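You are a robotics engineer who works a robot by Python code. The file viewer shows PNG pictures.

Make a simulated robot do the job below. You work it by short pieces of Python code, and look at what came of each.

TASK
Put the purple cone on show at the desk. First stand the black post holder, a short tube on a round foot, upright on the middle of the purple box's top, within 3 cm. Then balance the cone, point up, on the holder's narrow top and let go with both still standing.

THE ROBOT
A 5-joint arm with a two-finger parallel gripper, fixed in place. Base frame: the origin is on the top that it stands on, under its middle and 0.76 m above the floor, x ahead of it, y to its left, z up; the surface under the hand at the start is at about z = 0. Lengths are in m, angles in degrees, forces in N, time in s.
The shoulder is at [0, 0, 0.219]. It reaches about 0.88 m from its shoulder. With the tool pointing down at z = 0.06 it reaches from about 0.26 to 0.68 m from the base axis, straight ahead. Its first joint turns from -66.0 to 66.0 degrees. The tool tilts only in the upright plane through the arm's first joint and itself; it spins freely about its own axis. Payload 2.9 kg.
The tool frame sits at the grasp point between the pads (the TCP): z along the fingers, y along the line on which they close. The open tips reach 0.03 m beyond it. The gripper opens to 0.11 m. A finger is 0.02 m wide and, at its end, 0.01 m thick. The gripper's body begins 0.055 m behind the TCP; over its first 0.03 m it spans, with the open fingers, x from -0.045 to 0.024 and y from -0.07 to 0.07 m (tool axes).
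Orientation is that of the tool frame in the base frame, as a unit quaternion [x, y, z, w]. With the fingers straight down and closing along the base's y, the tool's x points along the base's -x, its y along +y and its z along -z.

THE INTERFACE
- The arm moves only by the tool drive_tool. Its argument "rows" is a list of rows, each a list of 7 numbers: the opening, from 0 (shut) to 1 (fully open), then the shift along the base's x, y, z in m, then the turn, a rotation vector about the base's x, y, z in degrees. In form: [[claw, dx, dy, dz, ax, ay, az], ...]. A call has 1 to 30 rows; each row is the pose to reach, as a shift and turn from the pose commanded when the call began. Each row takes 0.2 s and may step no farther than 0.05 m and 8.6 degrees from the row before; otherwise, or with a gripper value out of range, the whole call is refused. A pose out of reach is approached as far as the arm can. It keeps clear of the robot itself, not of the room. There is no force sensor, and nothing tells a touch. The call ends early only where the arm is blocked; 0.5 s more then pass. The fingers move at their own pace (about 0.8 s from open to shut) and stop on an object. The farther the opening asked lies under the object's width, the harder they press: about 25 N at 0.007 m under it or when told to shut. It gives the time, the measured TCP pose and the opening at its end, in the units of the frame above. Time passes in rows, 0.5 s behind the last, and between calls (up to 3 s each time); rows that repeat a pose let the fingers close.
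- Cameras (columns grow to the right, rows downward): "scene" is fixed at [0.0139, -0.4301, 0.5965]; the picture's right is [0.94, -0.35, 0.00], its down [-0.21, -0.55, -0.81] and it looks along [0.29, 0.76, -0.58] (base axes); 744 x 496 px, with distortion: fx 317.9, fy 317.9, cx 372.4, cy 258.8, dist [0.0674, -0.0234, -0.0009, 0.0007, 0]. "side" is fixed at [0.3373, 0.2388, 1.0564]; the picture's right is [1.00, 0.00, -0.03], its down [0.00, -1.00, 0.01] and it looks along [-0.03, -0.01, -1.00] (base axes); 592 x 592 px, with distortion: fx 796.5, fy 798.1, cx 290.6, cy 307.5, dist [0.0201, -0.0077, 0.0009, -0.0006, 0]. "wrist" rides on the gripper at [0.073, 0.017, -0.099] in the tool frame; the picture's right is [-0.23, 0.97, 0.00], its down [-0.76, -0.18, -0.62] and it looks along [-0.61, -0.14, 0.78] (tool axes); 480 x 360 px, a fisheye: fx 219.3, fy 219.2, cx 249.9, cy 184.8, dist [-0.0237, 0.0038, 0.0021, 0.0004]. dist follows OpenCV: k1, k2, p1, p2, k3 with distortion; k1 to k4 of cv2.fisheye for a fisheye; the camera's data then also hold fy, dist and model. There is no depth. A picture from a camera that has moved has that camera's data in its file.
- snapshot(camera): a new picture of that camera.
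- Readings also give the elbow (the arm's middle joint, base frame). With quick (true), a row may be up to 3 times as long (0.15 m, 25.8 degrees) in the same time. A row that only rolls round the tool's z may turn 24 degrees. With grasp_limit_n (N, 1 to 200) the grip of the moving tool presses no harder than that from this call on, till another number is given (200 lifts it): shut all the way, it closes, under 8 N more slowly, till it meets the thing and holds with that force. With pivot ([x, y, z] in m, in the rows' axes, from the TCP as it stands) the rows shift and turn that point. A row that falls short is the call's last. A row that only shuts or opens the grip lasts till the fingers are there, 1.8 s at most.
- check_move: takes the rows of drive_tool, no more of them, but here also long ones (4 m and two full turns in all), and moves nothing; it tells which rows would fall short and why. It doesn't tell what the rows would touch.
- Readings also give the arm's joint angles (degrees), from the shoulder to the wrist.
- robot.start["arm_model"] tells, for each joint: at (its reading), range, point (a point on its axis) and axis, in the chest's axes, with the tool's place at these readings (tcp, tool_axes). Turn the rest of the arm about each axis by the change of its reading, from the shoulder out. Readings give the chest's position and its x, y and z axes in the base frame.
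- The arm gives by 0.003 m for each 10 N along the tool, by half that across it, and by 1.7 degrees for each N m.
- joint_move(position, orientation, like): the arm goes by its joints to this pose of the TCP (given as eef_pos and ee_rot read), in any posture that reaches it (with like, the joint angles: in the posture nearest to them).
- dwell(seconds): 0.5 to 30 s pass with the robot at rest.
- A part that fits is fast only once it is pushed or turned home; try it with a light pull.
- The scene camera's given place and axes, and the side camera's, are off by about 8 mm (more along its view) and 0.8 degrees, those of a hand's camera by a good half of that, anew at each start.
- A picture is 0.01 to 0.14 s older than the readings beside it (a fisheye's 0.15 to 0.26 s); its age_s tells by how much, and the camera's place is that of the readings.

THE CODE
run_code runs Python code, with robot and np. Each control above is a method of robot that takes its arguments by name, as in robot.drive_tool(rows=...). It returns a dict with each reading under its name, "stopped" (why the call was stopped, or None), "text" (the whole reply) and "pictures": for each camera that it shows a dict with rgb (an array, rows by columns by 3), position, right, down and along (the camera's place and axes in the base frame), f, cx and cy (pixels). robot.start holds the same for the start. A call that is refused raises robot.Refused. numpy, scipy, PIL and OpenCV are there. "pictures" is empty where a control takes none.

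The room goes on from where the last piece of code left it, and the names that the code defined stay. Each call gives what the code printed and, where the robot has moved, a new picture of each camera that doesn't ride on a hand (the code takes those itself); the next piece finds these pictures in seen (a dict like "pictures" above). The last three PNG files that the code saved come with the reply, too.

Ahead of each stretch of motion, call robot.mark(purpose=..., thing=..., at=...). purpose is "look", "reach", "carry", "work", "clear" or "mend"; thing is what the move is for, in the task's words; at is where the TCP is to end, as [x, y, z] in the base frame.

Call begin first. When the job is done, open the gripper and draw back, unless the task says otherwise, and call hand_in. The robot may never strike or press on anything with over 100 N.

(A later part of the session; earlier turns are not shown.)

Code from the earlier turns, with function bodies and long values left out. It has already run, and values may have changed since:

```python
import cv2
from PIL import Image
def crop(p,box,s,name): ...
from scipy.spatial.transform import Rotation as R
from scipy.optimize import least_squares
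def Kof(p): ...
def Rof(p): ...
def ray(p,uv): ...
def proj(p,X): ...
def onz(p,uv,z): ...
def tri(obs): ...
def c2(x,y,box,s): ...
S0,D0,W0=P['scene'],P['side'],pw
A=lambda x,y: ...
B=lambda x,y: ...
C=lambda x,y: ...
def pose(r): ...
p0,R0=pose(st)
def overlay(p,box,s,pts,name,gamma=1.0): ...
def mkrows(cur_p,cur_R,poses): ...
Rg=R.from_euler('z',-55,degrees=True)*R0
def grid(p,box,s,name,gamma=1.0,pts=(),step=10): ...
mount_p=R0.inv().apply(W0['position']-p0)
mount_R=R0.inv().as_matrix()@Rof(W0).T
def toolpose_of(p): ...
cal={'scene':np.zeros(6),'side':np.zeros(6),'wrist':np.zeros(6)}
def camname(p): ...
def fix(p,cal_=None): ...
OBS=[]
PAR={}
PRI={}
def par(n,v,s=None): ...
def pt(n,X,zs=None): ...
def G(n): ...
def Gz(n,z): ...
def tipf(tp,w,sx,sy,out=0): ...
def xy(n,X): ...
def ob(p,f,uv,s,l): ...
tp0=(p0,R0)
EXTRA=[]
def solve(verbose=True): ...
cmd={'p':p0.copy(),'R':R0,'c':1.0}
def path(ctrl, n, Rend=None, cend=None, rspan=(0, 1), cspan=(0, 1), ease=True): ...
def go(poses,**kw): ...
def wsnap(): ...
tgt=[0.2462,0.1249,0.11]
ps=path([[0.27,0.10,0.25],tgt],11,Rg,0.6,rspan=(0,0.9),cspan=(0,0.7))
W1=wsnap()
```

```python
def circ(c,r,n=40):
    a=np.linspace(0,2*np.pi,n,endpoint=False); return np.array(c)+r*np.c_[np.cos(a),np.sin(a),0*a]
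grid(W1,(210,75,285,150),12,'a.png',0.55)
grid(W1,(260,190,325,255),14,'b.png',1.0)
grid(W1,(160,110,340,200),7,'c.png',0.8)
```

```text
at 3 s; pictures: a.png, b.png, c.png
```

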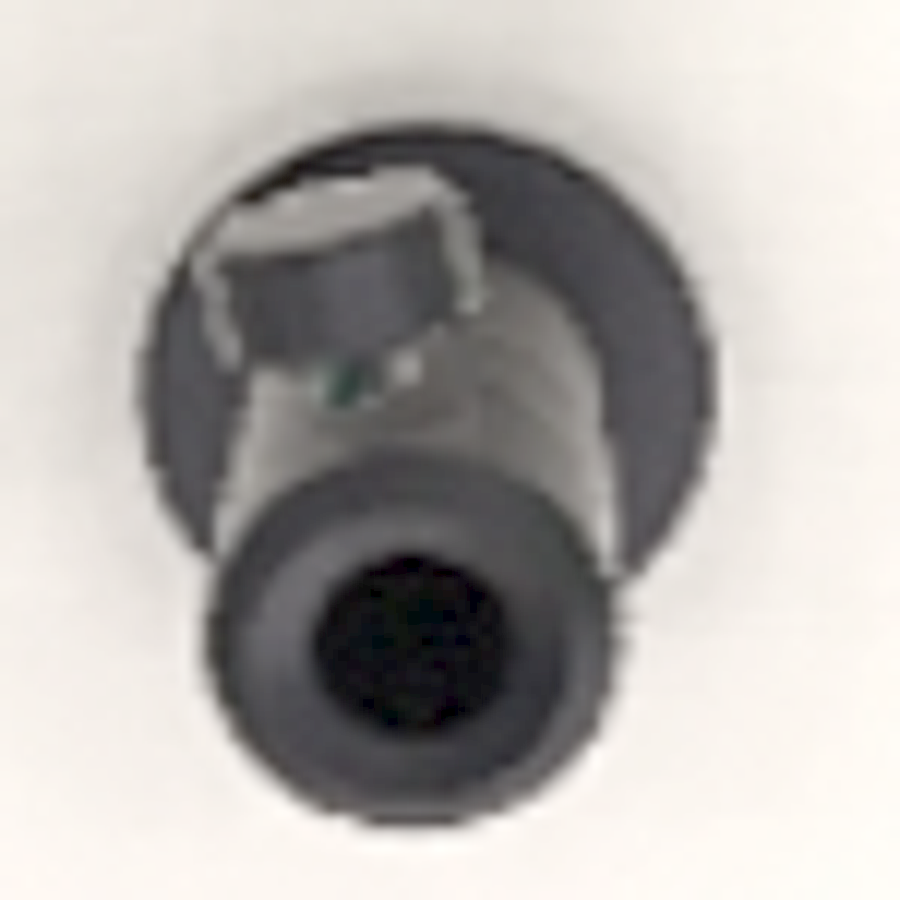

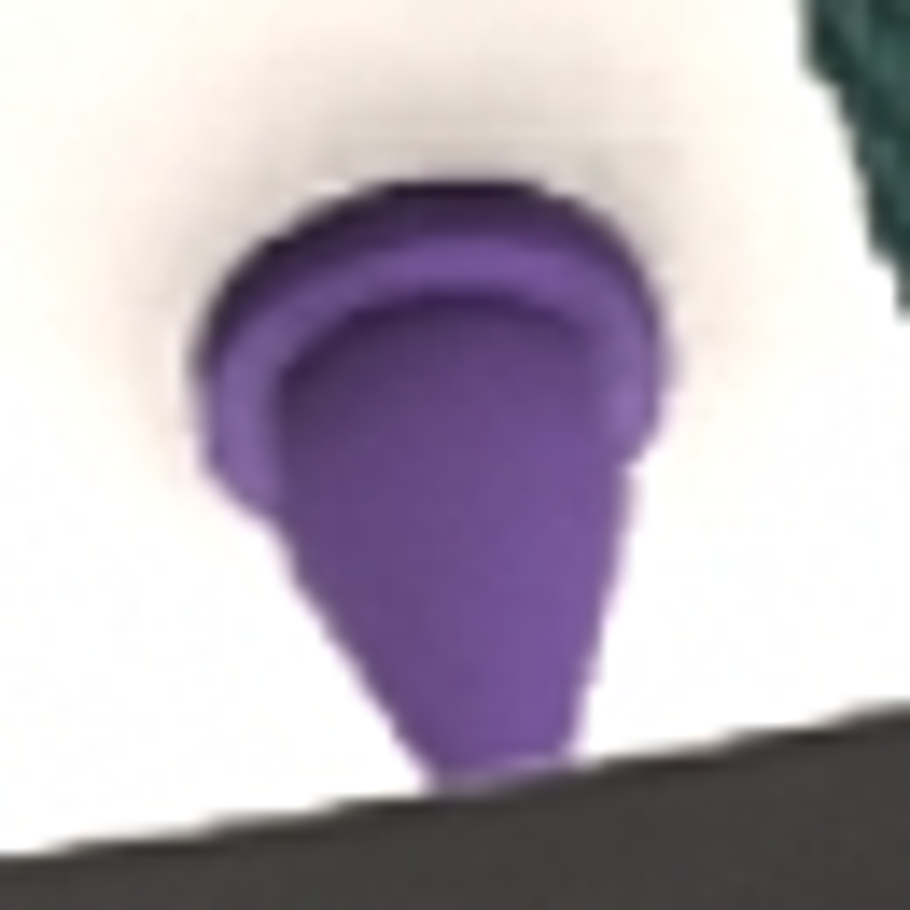

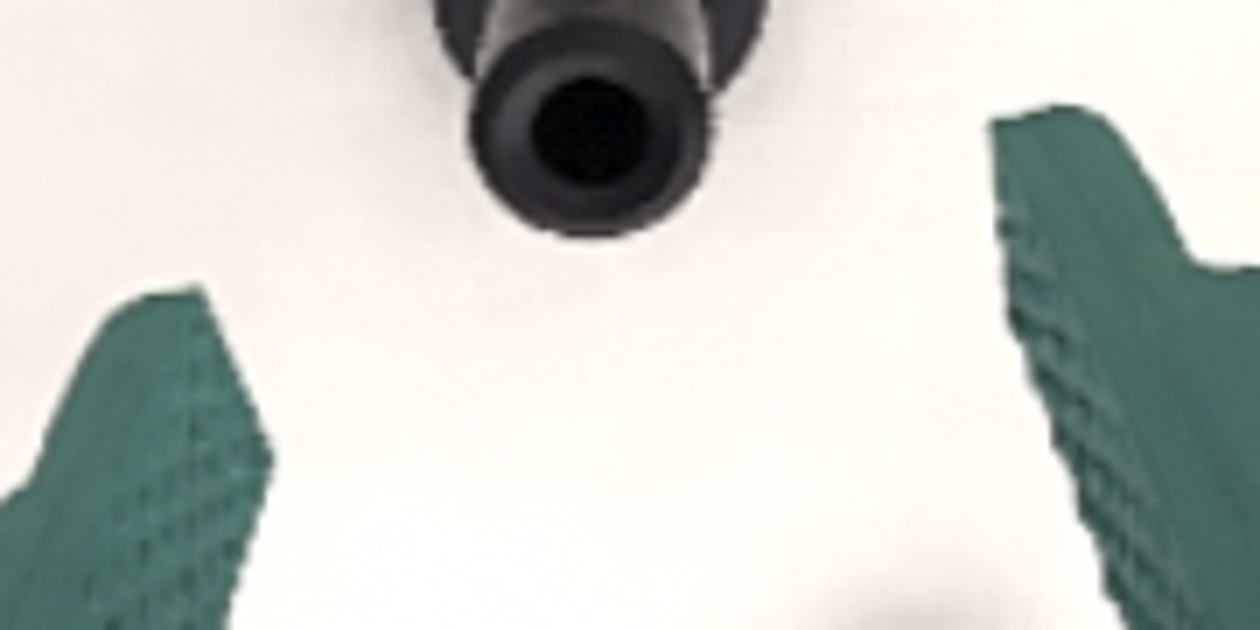

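```python
def val(q,z): return q[z] if isinstance(z,str) else (z(q) if callable(z) else z)
def ring(p,uvs,n,z,r,s=0.4):
    uvs=np.array(uvs,float)
    def e(fx,q):
        pp=fx(p); X=onz(pp,uvs,val(q,z)); c=np.array([q[n+'x'],q[n+'y']])
        d=X[:,:2]-c; rr=np.linalg.norm(d,axis=1)
        Y=X.copy(); Y[:,:2]=c+d/rr[:,None]*val(q,r)
        return np.sign(rr-val(q,r))*np.linalg.norm(proj(pp,Y)-uvs,axis=1)/s
    EXTRA.append(e); return e
cc=lambda L,box,s:[c2(x,y,box,s) for x,y in L]
par('Hr',.011);par('HR',.022);par('CR',.022);par('Cd',.007);par('Hd',.004,.002)
ring(W1,cc([(205,640),(235,735),(310,803),(410,826),(510,803),(585,735),(617,630),(400,447),(290,487),(520,482)],(210,75),12),'H','Hh','Hr')
ring(W1,cc([(420,121),(300,152),(550,152),(650,232),(200,240)],(210,75),12),'H','zt','HR')
ring(W1,cc([(141,400),(170,500),(718,390),(690,505),(640,570)],(210,75),12),'H',lambda q:q['zt']+q['Hd'],'HR')
ring(W1,cc([(450,178),(340,197),(250,255),(560,195),(630,255),(200,335)],(260,190),14),'C','zt','CR')
ring(W1,cc([(450,233),(340,256),(250,318),(560,250),(630,310),(205,455),(245,505),(655,425)],(260,190),14),'C',lambda q:q['zt']+q['Cd'],'CR',0.6)
tp1=toolpose_of(W1)
ob(W1,tipf(tp1,.066,1,-1),c2(202,285,(160,110),7),.6,'1Lf+')
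ob(W1,tipf(tp1,.066,-1,-1),c2(274,460,(160,110),7),.6,'1Lf-')
ob(W1,tipf(tp1,.066,1,1),c2(989,120,(160,110),7),.6,'1Rf+')
ob(W1,Gz('gSW','zt'),C(699,56),.7,'1gSW')
solve()
f=fix(W1)
pts=np.r_[circ(Gz('H','Hh')(PAR),PAR['Hr']),circ(Gz('H','zt')(PAR),PAR['HR'])]
grid(W1,(210,75,285,150),12,'a.png',0.55,proj(f,pts))
pts=np.r_[circ(Gz('C','Cd')(PAR),PAR['CR']),circ(Gz('C','zt')(PAR),PAR['CR'])]
grid(W1,(260,190,325,255),14,'b.png',1.0,proj(f,pts))
```

```text
scene [-0.0019  0.004  -0.0155] [ 0.2118 -0.2768 -0.5742] sd [0.0031 0.0028 0.0023]
side [ 0.0005  0.0012 -0.0035] [ 0.0167 -0.1015 -0.1672] sd [0.003  0.0036 0.0036]
wrist [ 0.0039 -0.0017  0.0186] [-0.0941 -0.1111  0.005 ] sd [0.0005 0.0006 0.0009]
fw=0.0094(0.2), fo=0.0006(0.3), fz=0.0294(0.7), zt=-0.0007(0.8), zb=0.1990(1.4), NWx=0.2933(1.4), NWy=0.4299(1.8), NEx=0.5006(1.5), NEy=0.4475(2.0), SEx=0.5184(1.1), SEy=0.2395(1.3), SWx=0.3106(0.9), SWy=0.2220(1.1), dotx=0.4070(1.1), doty=0.3224(1.5), tcx=0.5480(1.9), tcy=-0.2290(1.8), gSEx=0.5040(1.5), gSEy=0.2258(1.7), gSWx=0.2973(0.7), gSWy=0.2379(0.9), Cx=0.3488(0.6), Cy=0.0172(0.7), Ch=0.0527(1.8), Cb=0.0043(1.5), Hx=0.2445(0.3), Hy=0.1263(0.5), Hh=0.0487(1.1), Hb=0.0026(1.5), Hr=0.0124(0.1), HR=0.0214(0.3), CR=0.0214(0.3), Cd=0.0072(0.6), Hd=0.0040(1.6)
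Lf+:[0.  0.1] Lf-:[-0.1  0.1] Rf+:[-0.  -0.4] Rf-:[0.5 0.2] sidef:[-0.1 -0.1] scf1:[0.3 0.2] scf2:[-0.2  0.2] scf3:[-0.   0.3] NWs:[-0.4  0.1] NWd:[0.2 0. ] NEs:[0.4 0.1] NEd:[-0.1 -0.1] SEs:[ 0.5 -0.5] SEd:[-0. -0.] SWs:[-0.3 -0.2] SWd:[0.2 0.1] dots:[0.1 0.2] dotd:[-0.  -0.1] SEw:[-0.  -0.3] tcs:[ 0.6 -0.9] tcw:[-0.2 -0.3] gSEs:[-0.3  0.1] gSEw:[-0.1  0.2] gSWs:[ 0.  -0.2] gSWw:[0.3 1. ] Cts:[-0.1  0.2] Ctd:[0.1 0.2] Ctw:[ 0.3 -0.3] Cbs:[-0.  -0.3] Cbd:[-0.1 -0.2] Cbw:[ 0.1 -0.1] Hts:[-0.2  0.5] Htd:[-0.5  0.3] Hbs:[ 0.1 -0.3] Hbd:[ 0.2 -0.2] 1Lf+:[-0.   0.2] 1Lf-:[ 0.4 -0.4] 1Rf+:[-0.9  0.1] 1gSW:[-0.4 -0. ]
cost 19.95526559550864
at 3 s; pictures: a.png, b.png
```

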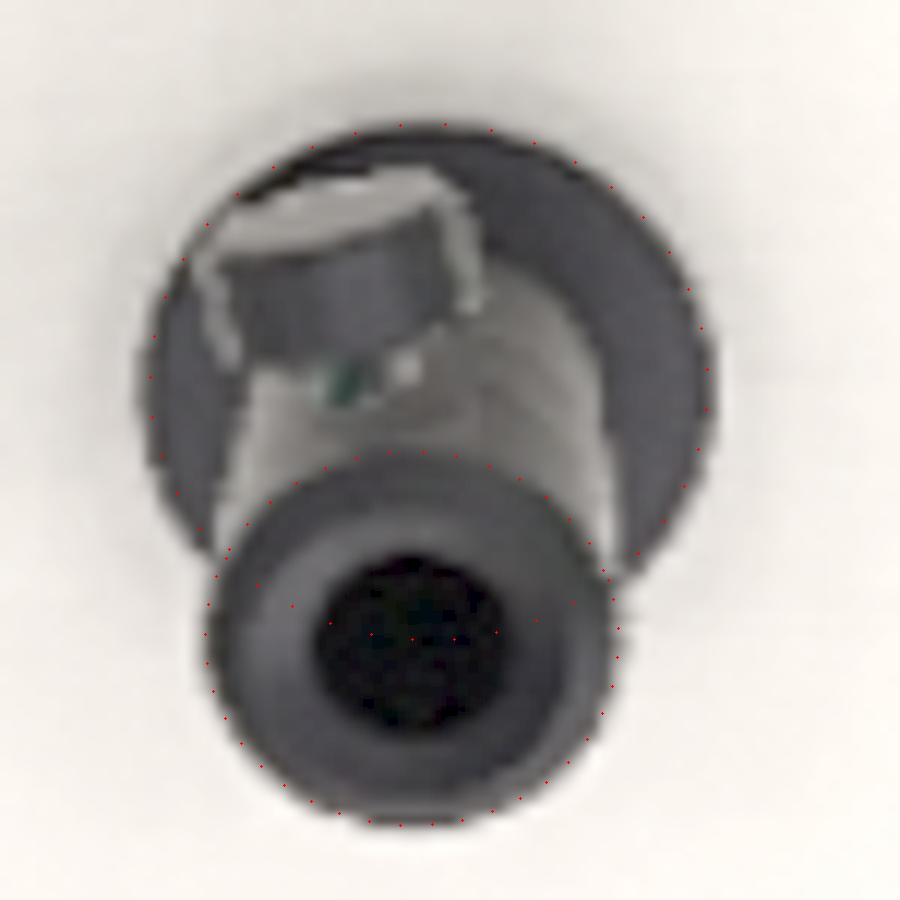

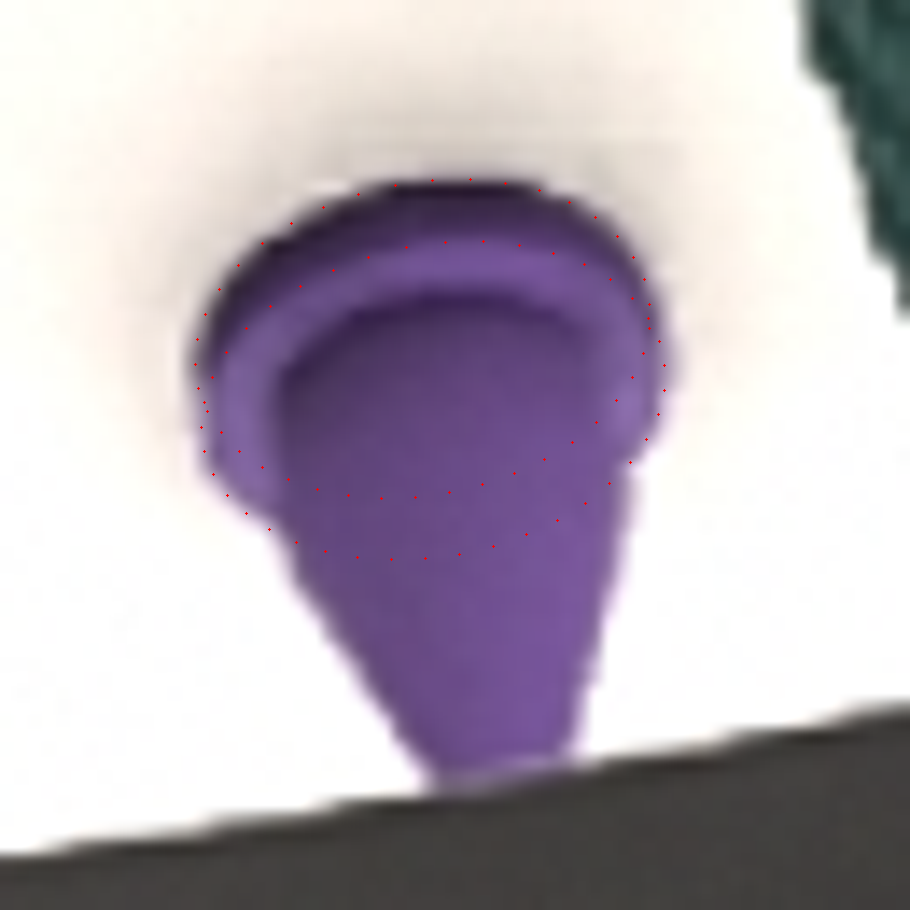

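```python
gH=np.array([0.2445,0.1263,0.043])
robot.mark(purpose='reach',thing='black post holder',at=list(gH))
ps=path([[gH[0],gH[1],0.09],gH],5,None,0.42)
ps+=[(0.0,gH,Rg)]
r2=go(ps,grasp_limit_n=15)
W2=wsnap()
grid(W2,(0,0,480,360),2,'a.png',0.8)
grid(W2,(190,115,310,245),7,'b.png',0.55,proj(fix(W2),np.r_[circ(Gz('H','Hh')(PAR),PAR['Hr']),circ(Gz('H','zt')(PAR),PAR['HR'])]))
```

```text
clock: 5.7
eef_pos: [0.2437, 0.1265, 0.0424]
ee_rot: [0.461, 0.887, 0.0, 0.0]
width: 0.0249
joint angles: [-27.4, 13.9, 0.0, 142.0, 0.0, 24.1, 82.2]
elbow: [0.0971, 0.0492, 0.5433]
joints allow a turn about the tool's z of: [90.0, -250.0]
chest position: [0.0001, 0.0001, 0.2189]
chest axes: [[1.0, 0.0, 0.0], [0.0, 1.0, 0.0], [0.0, 0.0, 1.0]] | stopped None | cmd [0.2445 0.1263 0.043 ]
at 6 s; pictures: scene, side, a.png, b.png
```

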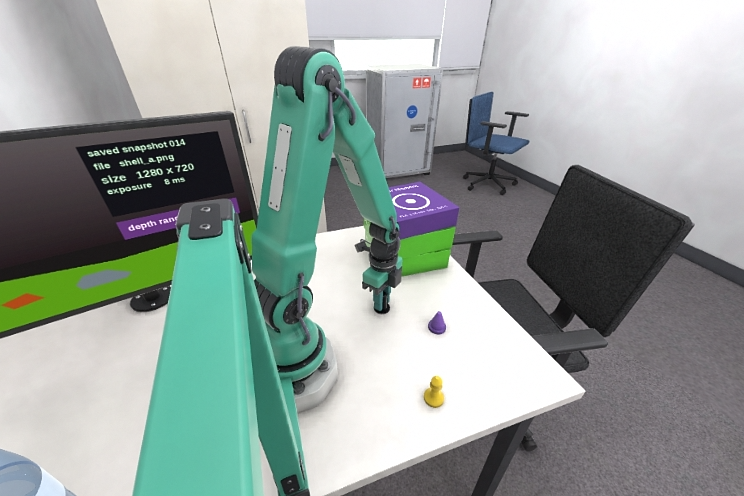

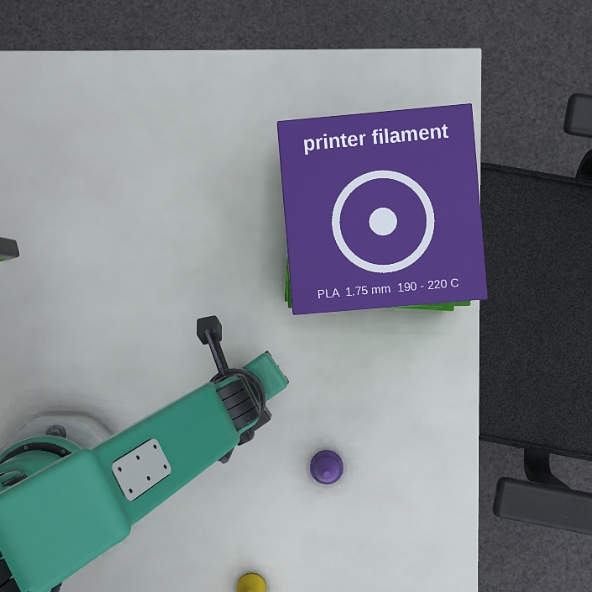

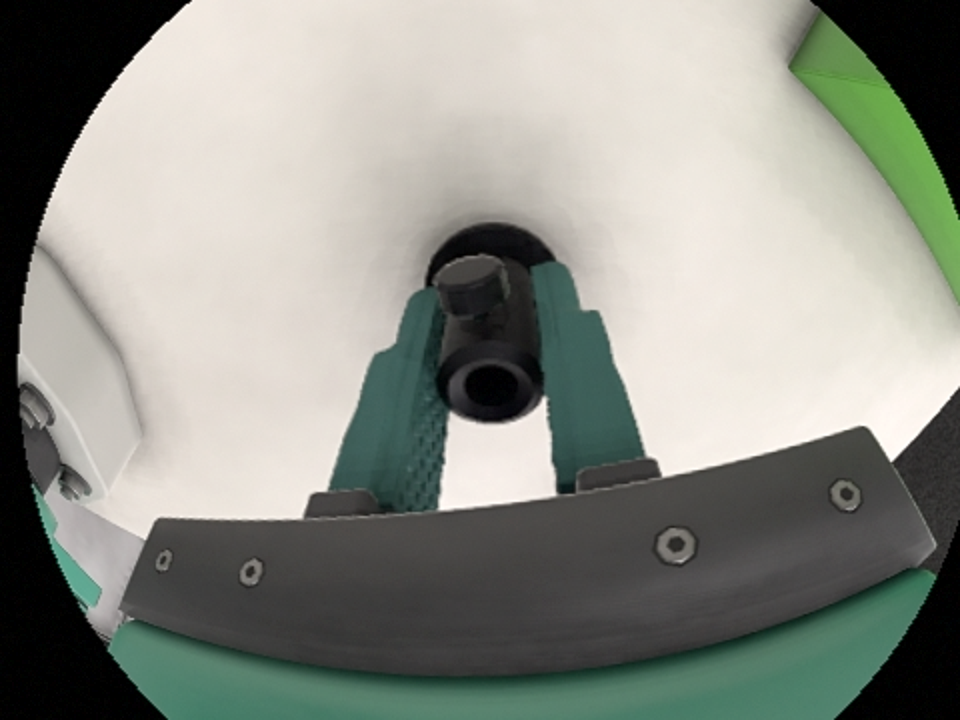

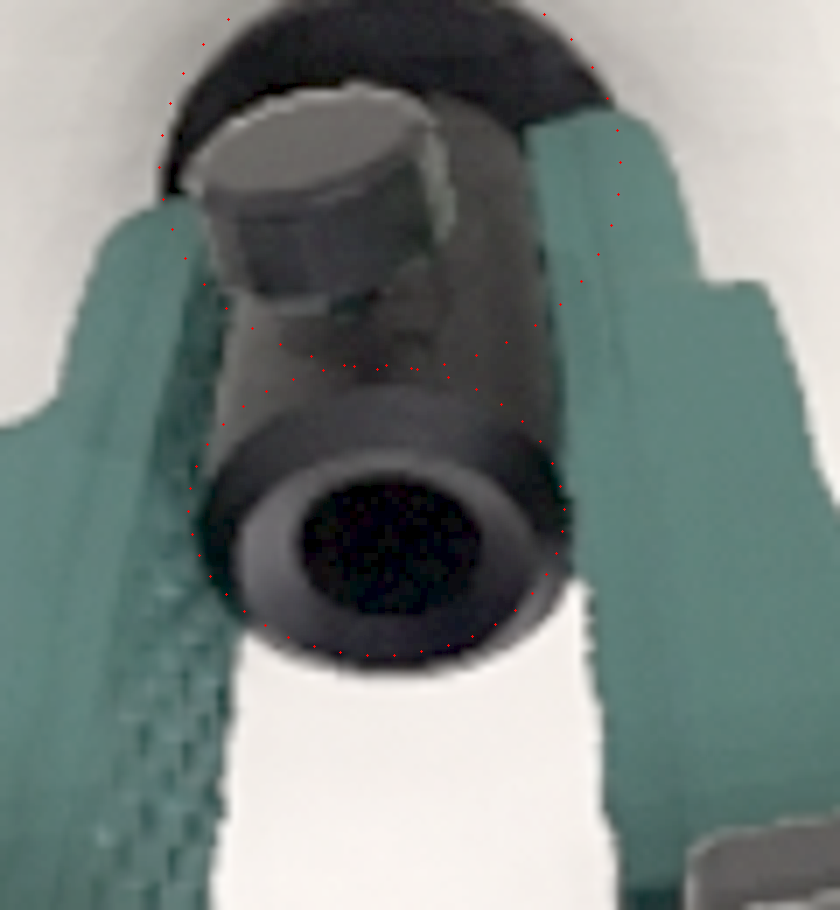

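```python
BC=np.mean([[PAR[n+'x'],PAR[n+'y']] for n in('NW','NE','SE','SW')],axis=0); print(BC)
poly=np.array([[PAR[n+'x'],PAR[n+'y']] for n in('NW','NE','SE','SW')],np.float32)
def clear(ps,low):
    for c,p,Rr in ps:
        d=-cv2.pointPolygonTest(poly,(float(p[0]),float(p[1])),True)
        body=[p+Rr.apply([x,y,-.055]) for x in(-.045,.024) for y in(-.07,.07)]
        db=min(-cv2.pointPolygonTest(poly,(float(b[0]),float(b[1])),True) for b in body)
        print(p,'dist %.3f low-over-top %.3f | body dist %.3f over %.3f'%(d,p[2]-low-.2,db,p[2]+.055-.2))
tgt=[BC[0],BC[1],0.267]
ps=path([[gH[0],gH[1],0.26],[gH[0],gH[1],0.34],[BC[0]-.02,BC[1]-.025,0.34],tgt],15)
clear(ps,.043); print(robot.check_move(rows=mkrows(cmd['p'],cmd['R'],ps))['text'])
```

```text
[0.4057 0.3347]
[0.2445 0.1263 0.0557] dist 0.116 low-over-top -0.187 | body dist 0.042 over -0.089
[0.2445 0.1263 0.0769] dist 0.116 low-over-top -0.166 | body dist 0.042 over -0.068
[0.2447 0.1266 0.1051] dist 0.116 low-over-top -0.138 | body dist 0.042 over -0.040
[0.2455 0.1276 0.1392] dist 0.115 low-over-top -0.104 | body dist 0.041 over -0.006
[0.2477 0.1304 0.1777] dist 0.111 low-over-top -0.065 | body dist 0.037 over 0.033
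[0.2529 0.1372 0.2186] dist 0.103 low-over-top -0.024 | body dist 0.029 over 0.074
[0.2639 0.1515 0.2584] dist 0.085 low-over-top 0.015 | body dist 0.011 over 0.113
[0.2828 0.176  0.2899] dist 0.054 low-over-top 0.047 | body dist -0.012 over 0.145
[0.3071 0.2074 0.3079] dist 0.015 low-over-top 0.065 | body dist -0.042 over 0.163
[0.3323 0.2402 0.314 ] dist -0.016 low-over-top 0.071 | body dist -0.072 over 0.169
[0.3559 0.2706 0.3118] dist -0.045 low-over-top 0.069 | body dist -0.097 over 0.167
[0.3761 0.2968 0.3037] dist -0.069 low-over-top 0.061 | body dist -0.084 over 0.159
[0.3917 0.3169 0.2915] dist -0.088 low-over-top 0.049 | body dist -0.065 over 0.147
[0.4015 0.3294 0.2778] dist -0.099 low-over-top 0.035 | body dist -0.053 over 0.133
[0.4057 0.3347 0.267 ] dist -0.104 low-over-top 0.024 | body dist -0.048 over 0.122
every row is in reach
at 6 s; pictures: scene, side
```

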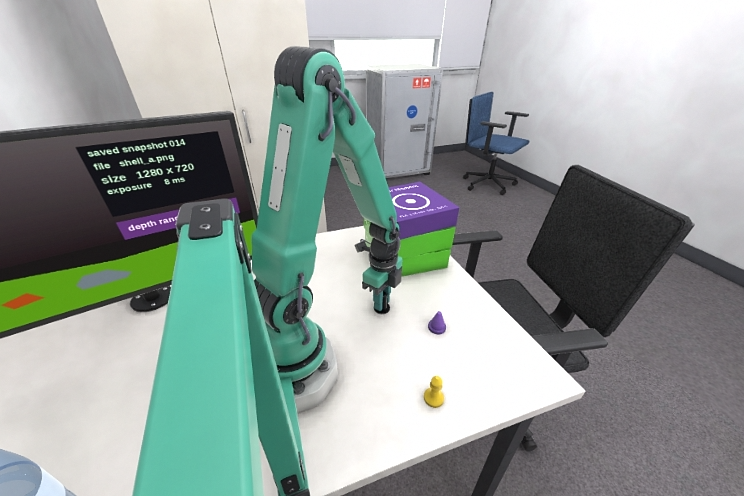

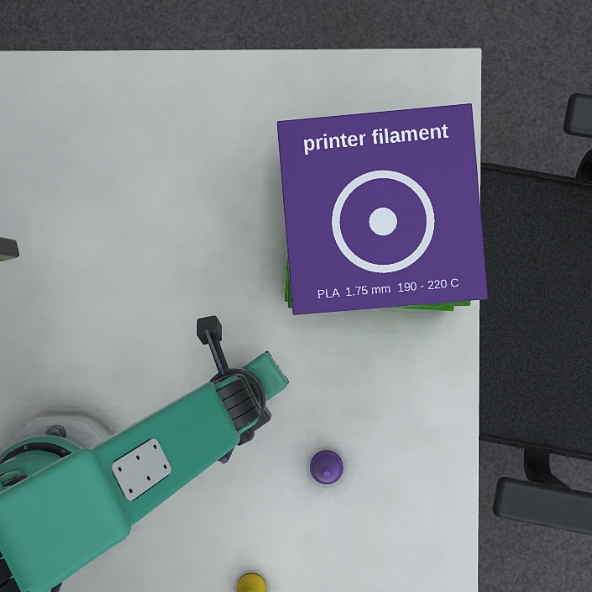

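```python
robot.mark(purpose='carry',thing='black post holder',at=[float(BC[0]),float(BC[1]),0.242])
r3=go(ps)
W3=wsnap()
f=fix(W3)
grid(W3,(0,0,480,360),2,'a.png',0.8,proj(f,[Gz(n,'zb')(PAR) for n in('NW','NE','SE','SW','dot')]))
grid(W3,(190,100,310,230),7,'b.png',0.55)
grid(W2,(190,100,310,230),7,'c.png',0.55)
```

```text
clock: 9.1
eef_pos: [0.4055, 0.3357, 0.2669]
ee_rot: [0.461, 0.887, 0.0, 0.0]
width: 0.0249
joint angles: [-39.5, 28.4, 0.0, 72.6, 0.0, 78.9, 94.4]
elbow: [0.1417, 0.1197, 0.5048]
joints allow a turn about the tool's z of: [70.0, -260.0]
chest position: [0.0001, 0.0001, 0.2189]
chest axes: [[1.0, 0.0, 0.0], [0.0, 1.0, 0.0], [0.0, 0.0, 1.0]] | stopped None | cmd [0.4057 0.3347 0.267 ]
at 9 s; pictures: scene, side, a.png, b.png, c.png
```

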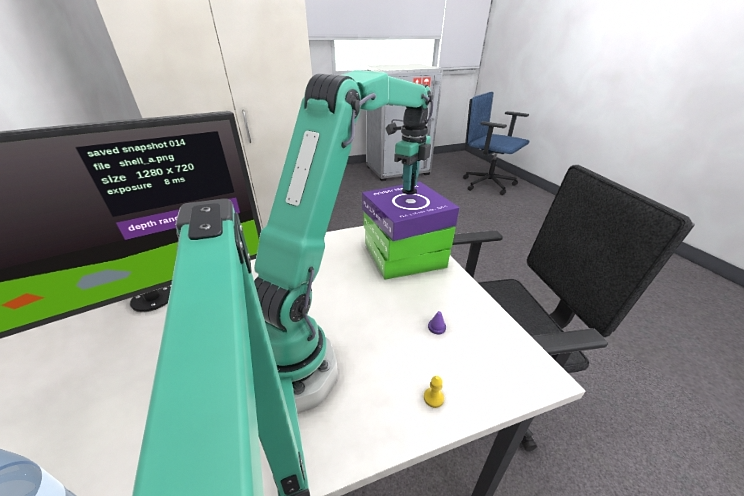

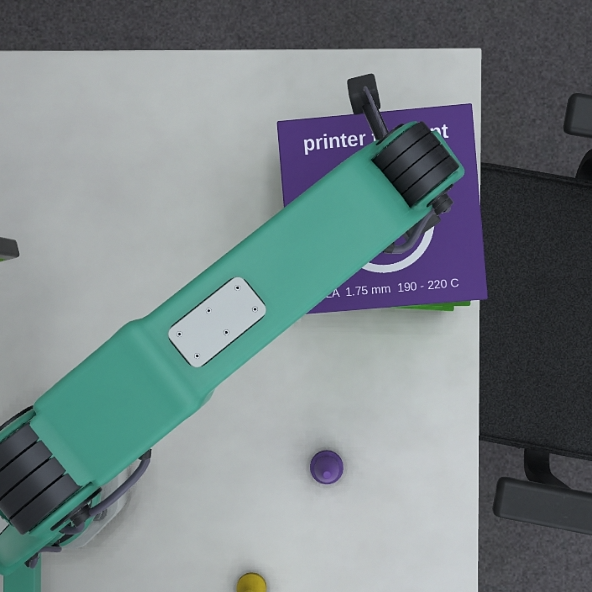

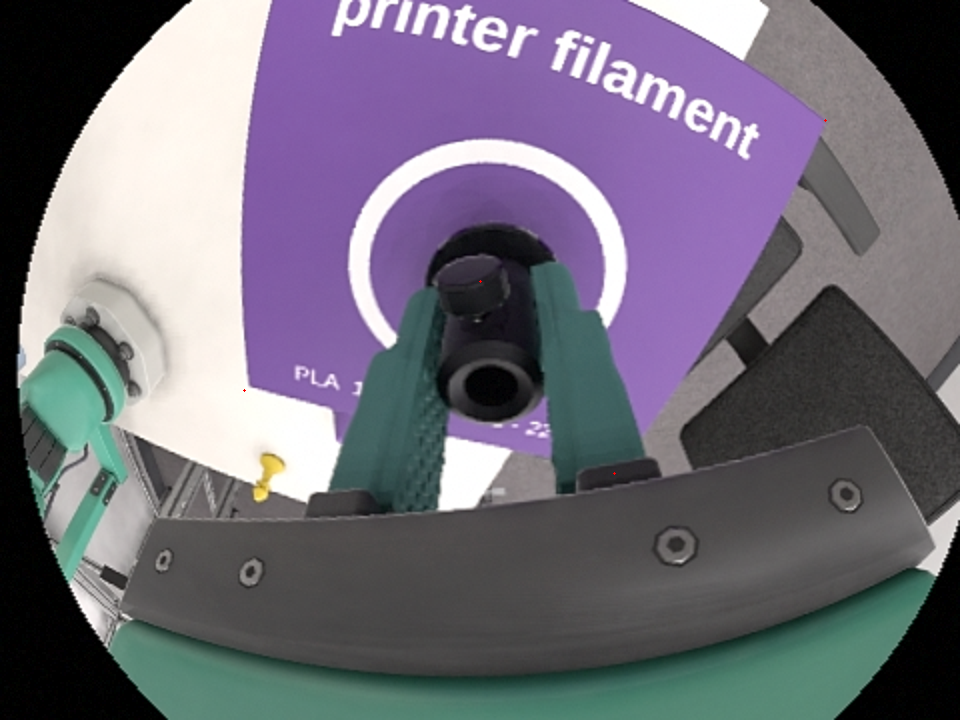

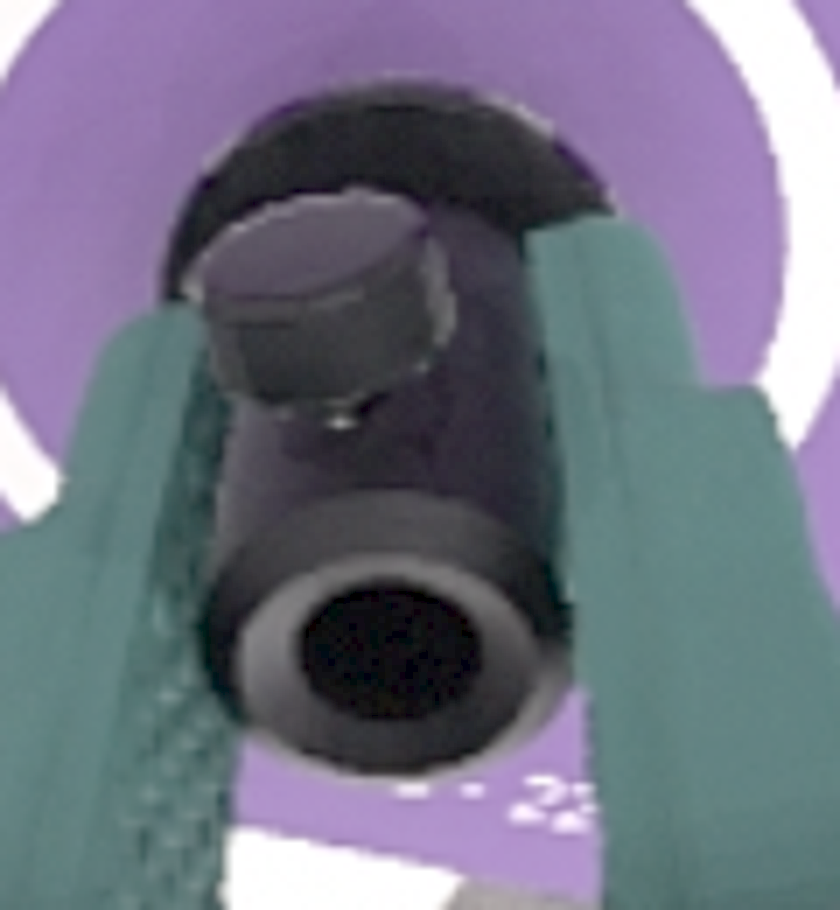

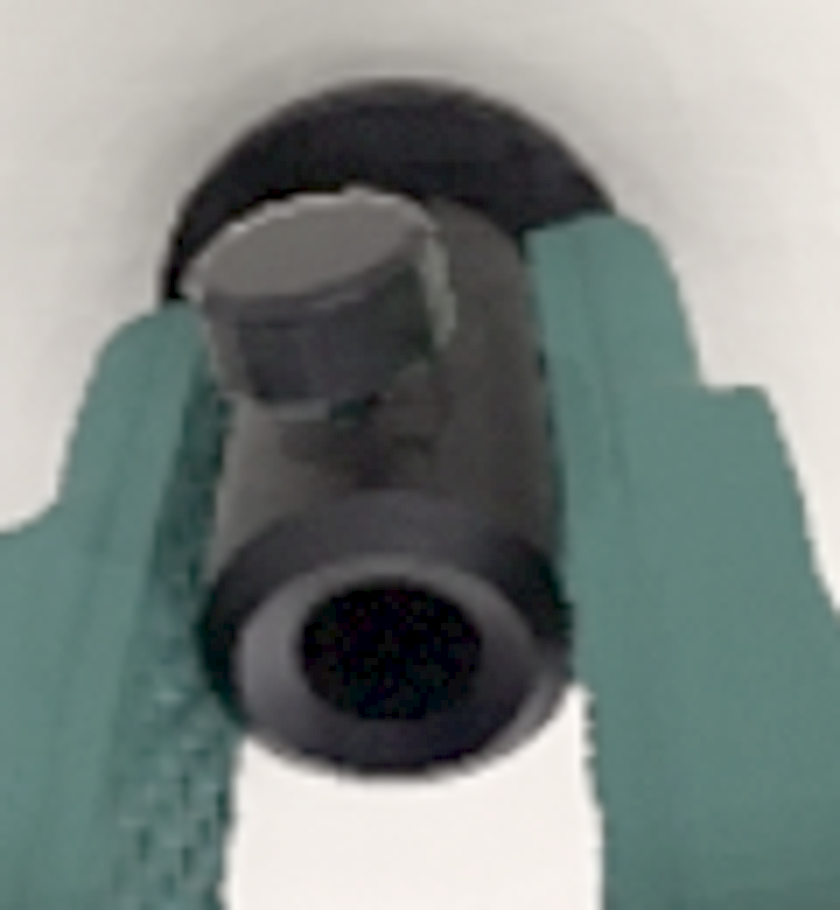

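```python
from scipy.ndimage import map_coordinates
def edges(p,c,r,angs,ch,sign,span=3.0,minc=25):
    # sub-pixel edge along image normal of a horizontal circle; sign=+1: brighter outside
    f=fix(p); I=ch(p['rgb'].astype(float)); out=[]
    for a in np.radians(angs):
        u=np.array([np.cos(a),np.sin(a),0]); t=np.array([-u[1],u[0],0])
        q0=proj(f,c+r*u); tt=proj(f,c+r*u+1e-4*t)-q0; n=np.array([tt[1],-tt[0]]);n/=np.linalg.norm(n)
        if n@(proj(f,c+(r+1e-4)*u)-q0)<0:n=-n
        s=np.arange(-span,span+.01,.1); P_=q0+s[:,None]*n
        if P_.min()<1 or P_[:,0].max()>I.shape[1]-2 or P_[:,1].max()>I.shape[0]-2: continue
        v=map_coordinates(I,[P_[:,1],P_[:,0]],order=3,mode='nearest')*sign
        g=v[10:]-v[:-10]; k=np.argmax(g)
        if g[k]<minc or k in(0,len(g)-1): continue
        out.append(q0+n*s[k+5])
    return np.array(out)
Gch=lambda I:I[...,1]
dot=Gz('dot','zb')(PAR)
eo=edges(D0,dot,.0548,np.arange(0,360,15),Gch,-1); ei=edges(D0,dot,.047,np.arange(0,360,15),Gch,1)
for e in(eo,ei): print(len(e),np.linalg.norm(onz(fix(D0),e,PAR['zb'])-dot,axis=1))
wo=edges(W3,dot,.0548,np.arange(20,236,9),Gch,-1,4); wi=edges(W3,dot,.047,np.arange(20,236,9),Gch,1,4)
for e in(wo,wi): print(len(e),np.linalg.norm(onz(fix(W3),e,PAR['zb'])-dot,axis=1))
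grid(W3,(110,30,430,220),4,'a.png',1,np.r_[wo,wi])
grid(W3,(385,35,435,85),12,'b.png',1)
grid(W3,(100,170,150,220),12,'c.png',1)
```

```text
24 [0.055  0.0543 0.0544 0.0545 0.0547 0.0547 0.0546 0.0548 0.055  0.0551
 0.0552 0.0553 0.0553 0.0556 0.0552 0.0551 0.0552 0.0551 0.0553 0.055
 0.0549 0.0545 0.0546 0.0545]
24 [0.0461 0.0459 0.0461 0.0458 0.0461 0.0461 0.0466 0.0465 0.0465 0.0467
 0.0468 0.0469 0.047  0.0471 0.0468 0.0468 0.0468 0.0466 0.0467 0.0462
 0.0464 0.0461 0.0461 0.0461]
24 [0.0562 0.0565 0.0563 0.0565 0.0563 0.0561 0.056  0.0558 0.0554 0.0551
 0.0547 0.0545 0.0542 0.0538 0.0534 0.0531 0.0529 0.0525 0.0526 0.0523
 0.0522 0.0521 0.052  0.0518]
18 [0.0479 0.048  0.0477 0.048  0.0479 0.0477 0.0476 0.0475 0.0471 0.0469
 0.0465 0.0461 0.0459 0.0455 0.045  0.0447 0.0445 0.0443]
at 9 s; pictures: a.png, b.png, c.png
```

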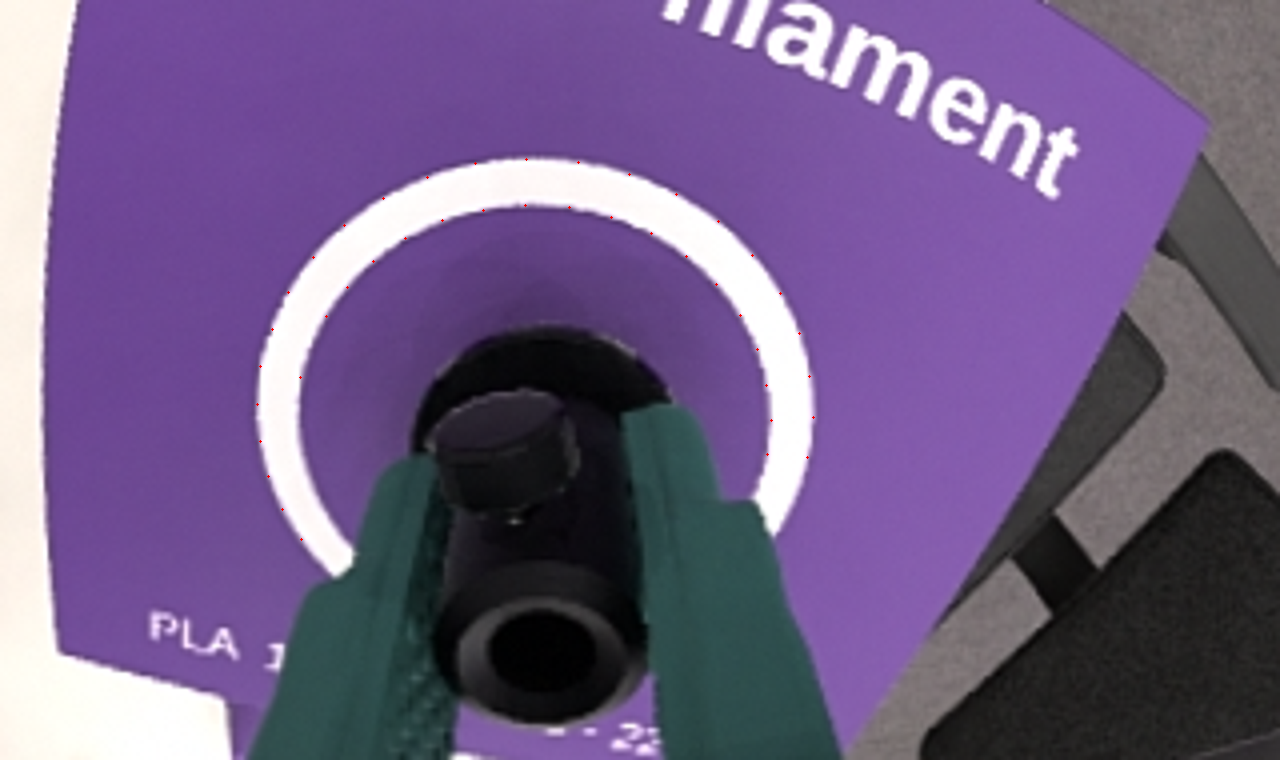

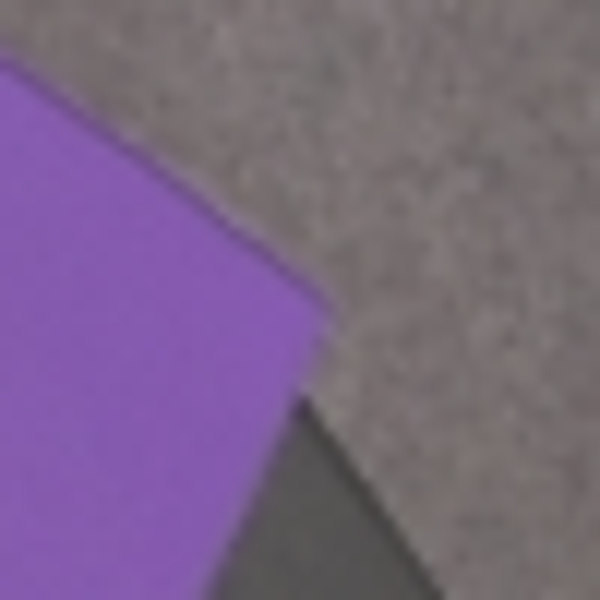

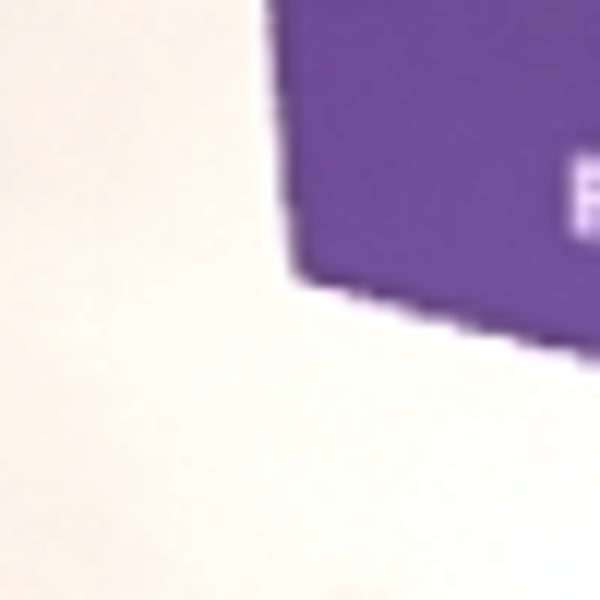

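```python
OFF={}
def addoff(p,n):
    OFF[id(p)]=n
    for k in 'xyz': par(n+'o'+k,0.,0.0004)
def solve(verbose=True):
    names=list(PAR); cams=['scene','side','wrist']
    x0=np.r_[np.concatenate([cal[c] for c in cams]),[PAR[n] for n in names]]
    sig={'scene':[.006,.006,.014,.01,.01,.01],'side':[.006,.006,.014,.01,.01,.01],'wrist':[.004,.004,.015,.006,.006,.006]}
    def un(x): return {c:x[6*i:6*i+6] for i,c in enumerate(cams)},dict(zip(names,x[18:]))
    def mk(c,q):
        cache={}
        def fx(p,off=True):
            if (id(p),off) not in cache:
                f=fix(p,c)
                if off and id(p) in OFF: f['position']=f['position']+np.array([q[OFF[id(p)]+'o'+k] for k in 'xyz'])
                cache[(id(p),off)]=f
            return cache[(id(p),off)]
        return fx
    def res(x):
        c,q=un(x); r=[]; fx=mk(c,q)
        for p,f,uv,s,l in OBS: r.append((proj(fx(p,not('Lf' in l or 'Rf' in l)),f(q))-uv)/s)
        for k in cams: r.append(c[k]/sig[k])
        r.append([(q[n]-v)/s for n,(v,s) in PRI.items()])
        for e in EXTRA: r.append(e(fx,q))
        return np.concatenate(r)
    o=least_squares(res,x0,x_scale=0.01,loss='soft_l1',f_scale=2,max_nfev=25)
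    c,q=un(o.x); cal.update(c); PAR.update(q); fx=mk(c,q)
    sd=np.sqrt(np.diag(np.linalg.pinv(o.jac.T@o.jac)))
    for i,k in enumerate(cams): print(k,cal[k][:3],np.degrees(cal[k][3:]),'sd',sd[6*i:6*i+3])
    print(', '.join(f'{n}={q[n]:.4f}({s*1000:.1f})' for n,s in zip(names,sd[18:])))
    if verbose: print(' '.join(f"{l}:{np.round(proj(fx(p,not('Lf' in l or 'Rf' in l)),f(q))-uv,1)}" for p,f,uv,s,l in OBS))
    print('cost',o.cost,'rings',[round(float(np.sqrt(np.mean(e(fx,q)**2))),2) for e in EXTRA])
addoff(W0,'w0');addoff(W1,'w1');addoff(W3,'w3')
par('Ro',.0548);par('Ri',.0465);par('bias',0,.0005)
ring(D0,eo,'dot','zb',lambda q:q['Ro']+q['bias'],.4);ring(D0,ei,'dot','zb',lambda q:q['Ri']-q['bias'],.4)
ring(W3,wo,'dot','zb','Ro',.5);ring(W3,wi,'dot','zb','Ri',.5)
ob(W3,Gz('NE','zb'),c2(338,314,(385,35),12),.5,'3NE');ob(W3,Gz('SW','zb'),c2(290,278,(100,170),12),.5,'3SW')
solve()
```

```text
scene [-0.0037  0.0021 -0.0151] [ 0.0669 -0.1199 -0.453 ] sd [0.0029 0.0026 0.0024]
side [ 0.0027 -0.0031 -0.0047] [-0.2167 -0.1707  0.1714] sd [0.0025 0.0028 0.0018]
wrist [ 0.0044 -0.0017  0.0182] [-0.127  -0.3315  0.0373] sd [0.0004 0.0006 0.0009]
fw=0.0095(0.2), fo=0.0008(0.3), fz=0.0294(0.7), zt=-0.0007(0.9), zb=0.1972(1.0), NWx=0.2956(0.9), NWy=0.4313(0.9), NEx=0.5031(0.8), NEy=0.4478(0.8), SEx=0.5200(0.7), SEy=0.2394(0.8), SWx=0.3114(0.6), SWy=0.2231(0.8), dotx=0.4086(0.4), doty=0.3227(0.5), tcx=0.5474(1.9), tcy=-0.2303(1.7), gSEx=0.5043(1.5), gSEy=0.2244(1.7), gSWx=0.2976(0.8), gSWy=0.2377(1.0), Cx=0.3487(0.6), Cy=0.0166(0.7), Ch=0.0525(1.7), Cb=0.0043(1.5), Hx=0.2446(0.5), Hy=0.1263(0.6), Hh=0.0488(1.1), Hb=0.0022(1.5), Hr=0.0124(0.1), HR=0.0214(0.3), CR=0.0214(0.3), Cd=0.0072(0.6), Hd=0.0040(1.5), w0ox=-0.0000(0.4), w0oy=0.0000(0.4), w0oz=-0.0001(0.4), w1ox=0.0002(0.4),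 w1oy=-0.0000(0.4), w1oz=0.0000(0.4), w3ox=-0.0003(0.4), w3oy=-0.0000(0.4), w3oz=0.0002(0.4), Ro=0.0550(0.1), Ri=0.0466(0.1), bias=0.0000(0.1)
Lf+:[0.2 0.2] Lf-:[0.1 0.1] Rf+:[-0.  -0.5] Rf-:[0.6 0.2] sidef:[-0.6  0.1] scf1:[0.5 0.2] scf2:[-0.4  0.1] scf3:[-0.2  0.2] NWs:[-0.3  0.1] NWd:[0.1 0. ] NEs:[0.5 0.1] NEd:[-0.4 -0.2] SEs:[ 0.6 -0.3] SEd:[-0.2 -0.3] SWs:[-0.5 -0. ] SWd:[-0.1 -0.3] dots:[0.1 0.4] dotd:[-0.4  0.1] SEw:[-0.4 -0.2] tcs:[ 0.7 -0.9] tcw:[-0.2 -0.3] gSEs:[-0.3  0. ] gSEw:[-0.1  0.2] gSWs:[-0.1 -0.3] gSWw:[0.5 0.9] Cts:[-0.1  0.2] Ctd:[0.1 0.2] Ctw:[ 0.3 -0.3] Cbs:[-0.  -0.4] Cbd:[-0.  -0.2] Cbw:[ 0.1 -0.1] Hts:[-0.3  0.4] Htd:[-0.7  0.6] Hbs:[ 0.1 -0.3] Hbd:[ 0.1 -0.1] 1Lf+:[-0.1  0.3] 1Lf-:[ 0.4 -0.4] 1Rf+:[-0.8 -0. ] 1gSW:[-0.4  0.1] 3NE:[0.1 0.1] 3SW:[0.2 0.4]
cost 27.906175106247357 rings [0.43, 0.64, 0.72, 0.38, 0.61, 0.38, 0.29, 0.26, 0.34]
at 9 s; pictures: none, as the robot has not moved
```

```python
BC=np.mean([[PAR[n+'x'],PAR[n+'y']] for n in('NW','NE','SE','SW')],axis=0); print(BC)
pH=np.array([BC[0],BC[1],0.2398])
robot.mark(purpose='carry',thing='black post holder',at=[float(v) for v in pH])
ps=[(0.,np.array([BC[0],BC[1],z]),Rg) for z in(0.259,0.250,0.2445,0.2415,0.2398)]
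r4=go(ps)
W4=wsnap()
grid(W4,(0,0,480,360),2,'a.png',0.8)
grid(W4,(190,100,310,230),7,'b.png',0.55)
```

```text
[0.4075 0.3354]
clock: 10.5
eef_pos: [0.4084, 0.3366, 0.2421]
ee_rot: [0.461, 0.887, 0.0, 0.0]
width: 0.025
joint angles: [-39.5, 29.4, 0.0, 75.3, 0.0, 75.2, 94.3]
elbow: [0.1482, 0.1212, 0.5004]
joints allow a turn about the tool's z of: [70.0, -260.0]
chest position: [0.0001, 0.0001, 0.2189]
chest axes: [[1.0, 0.0, 0.0], [0.0, 1.0, 0.0], [0.0, 0.0, 1.0]] | stopped None | cmd [0.4075 0.3354 0.2398]
at 11 s; pictures: scene, side, a.png, b.png
```

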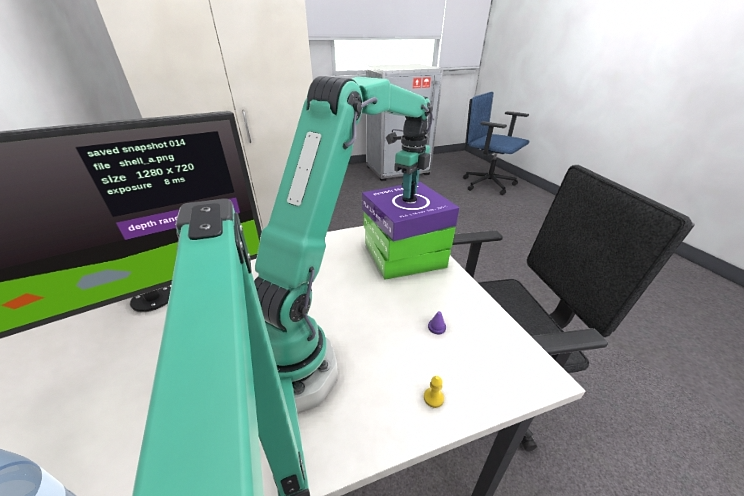

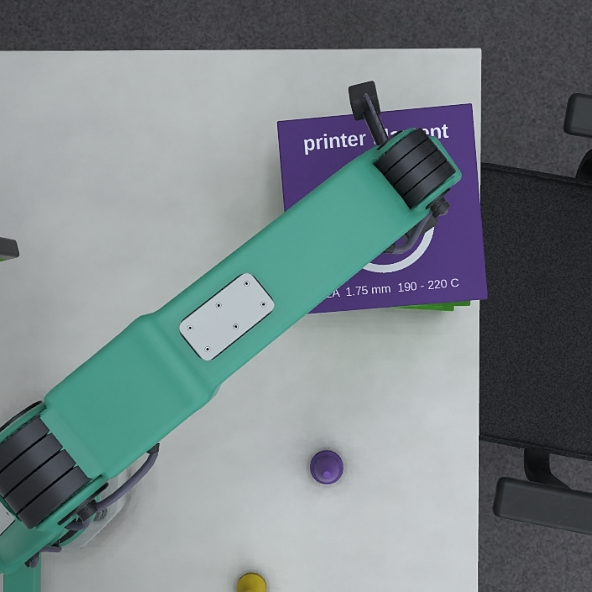

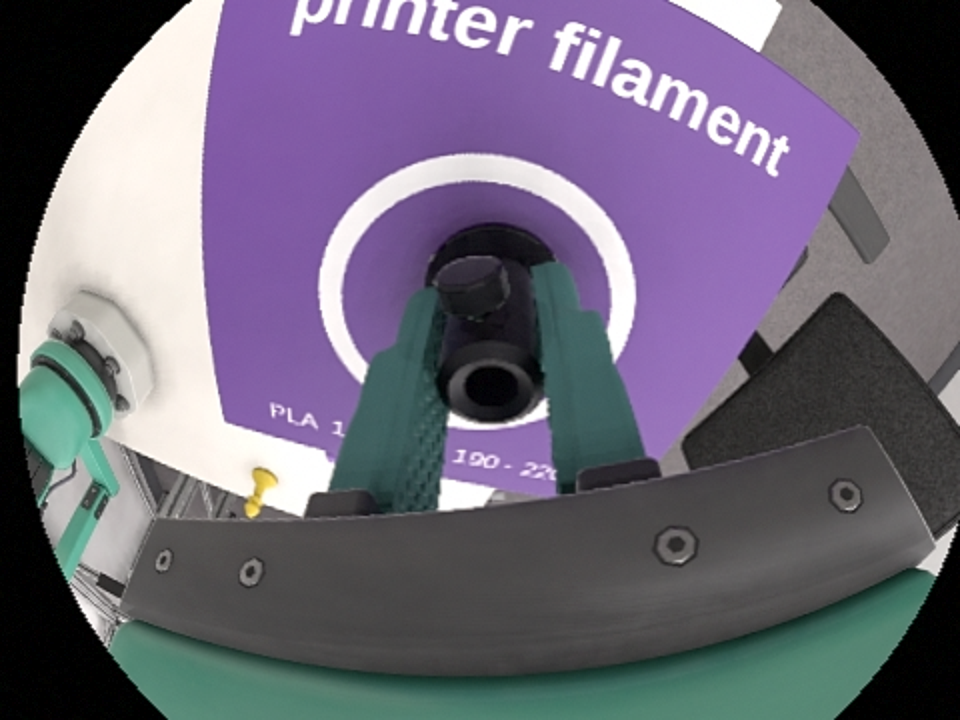

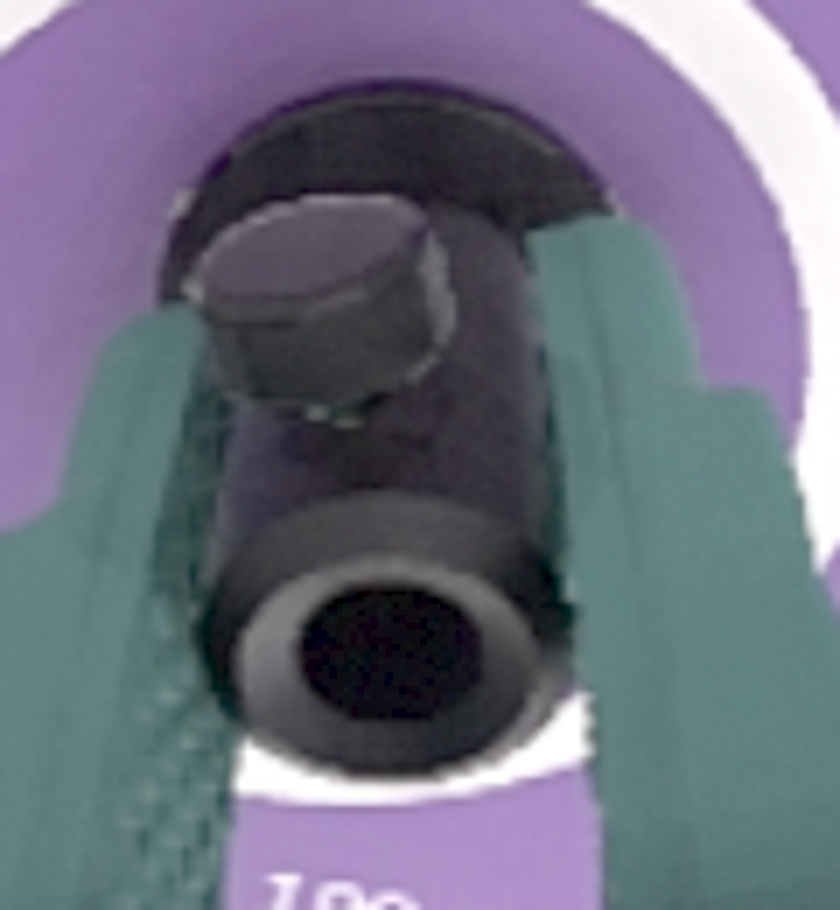

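```python
robot.mark(purpose='clear',thing='black post holder',at=[float(pH[0]),float(pH[1]),0.30])
ps=[(0.62,pH,Rg)]+[(0.62,pH+[0,0,dz],Rg) for dz in(0.012,0.035,0.058)]
r5=go(ps)
W5=wsnap()
grid(W5,(0,0,480,360),2,'a.png',0.8)
grid(W5,(205,75,290,160),11,'b.png',0.55)
```

```text
clock: 12.3
eef_pos: [0.4078, 0.3349, 0.2975]
ee_rot: [0.461, 0.887, 0.0, 0.0]
width: 0.0683
joint angles: [-39.4, 28.4, 0.0, 67.3, 0.0, 84.2, 94.3]
elbow: [0.1459, 0.1213, 0.5046]
joints allow a turn about the tool's z of: [70.0, -260.0]
chest position: [0.0001, 0.0001, 0.2189]
chest axes: [[1.0, 0.0, 0.0], [0.0, 1.0, 0.0], [0.0, 0.0, 1.0]] | stopped None | cmd [0.4075 0.3354 0.2978]
at 12 s; pictures: scene, side, a.png, b.png
```

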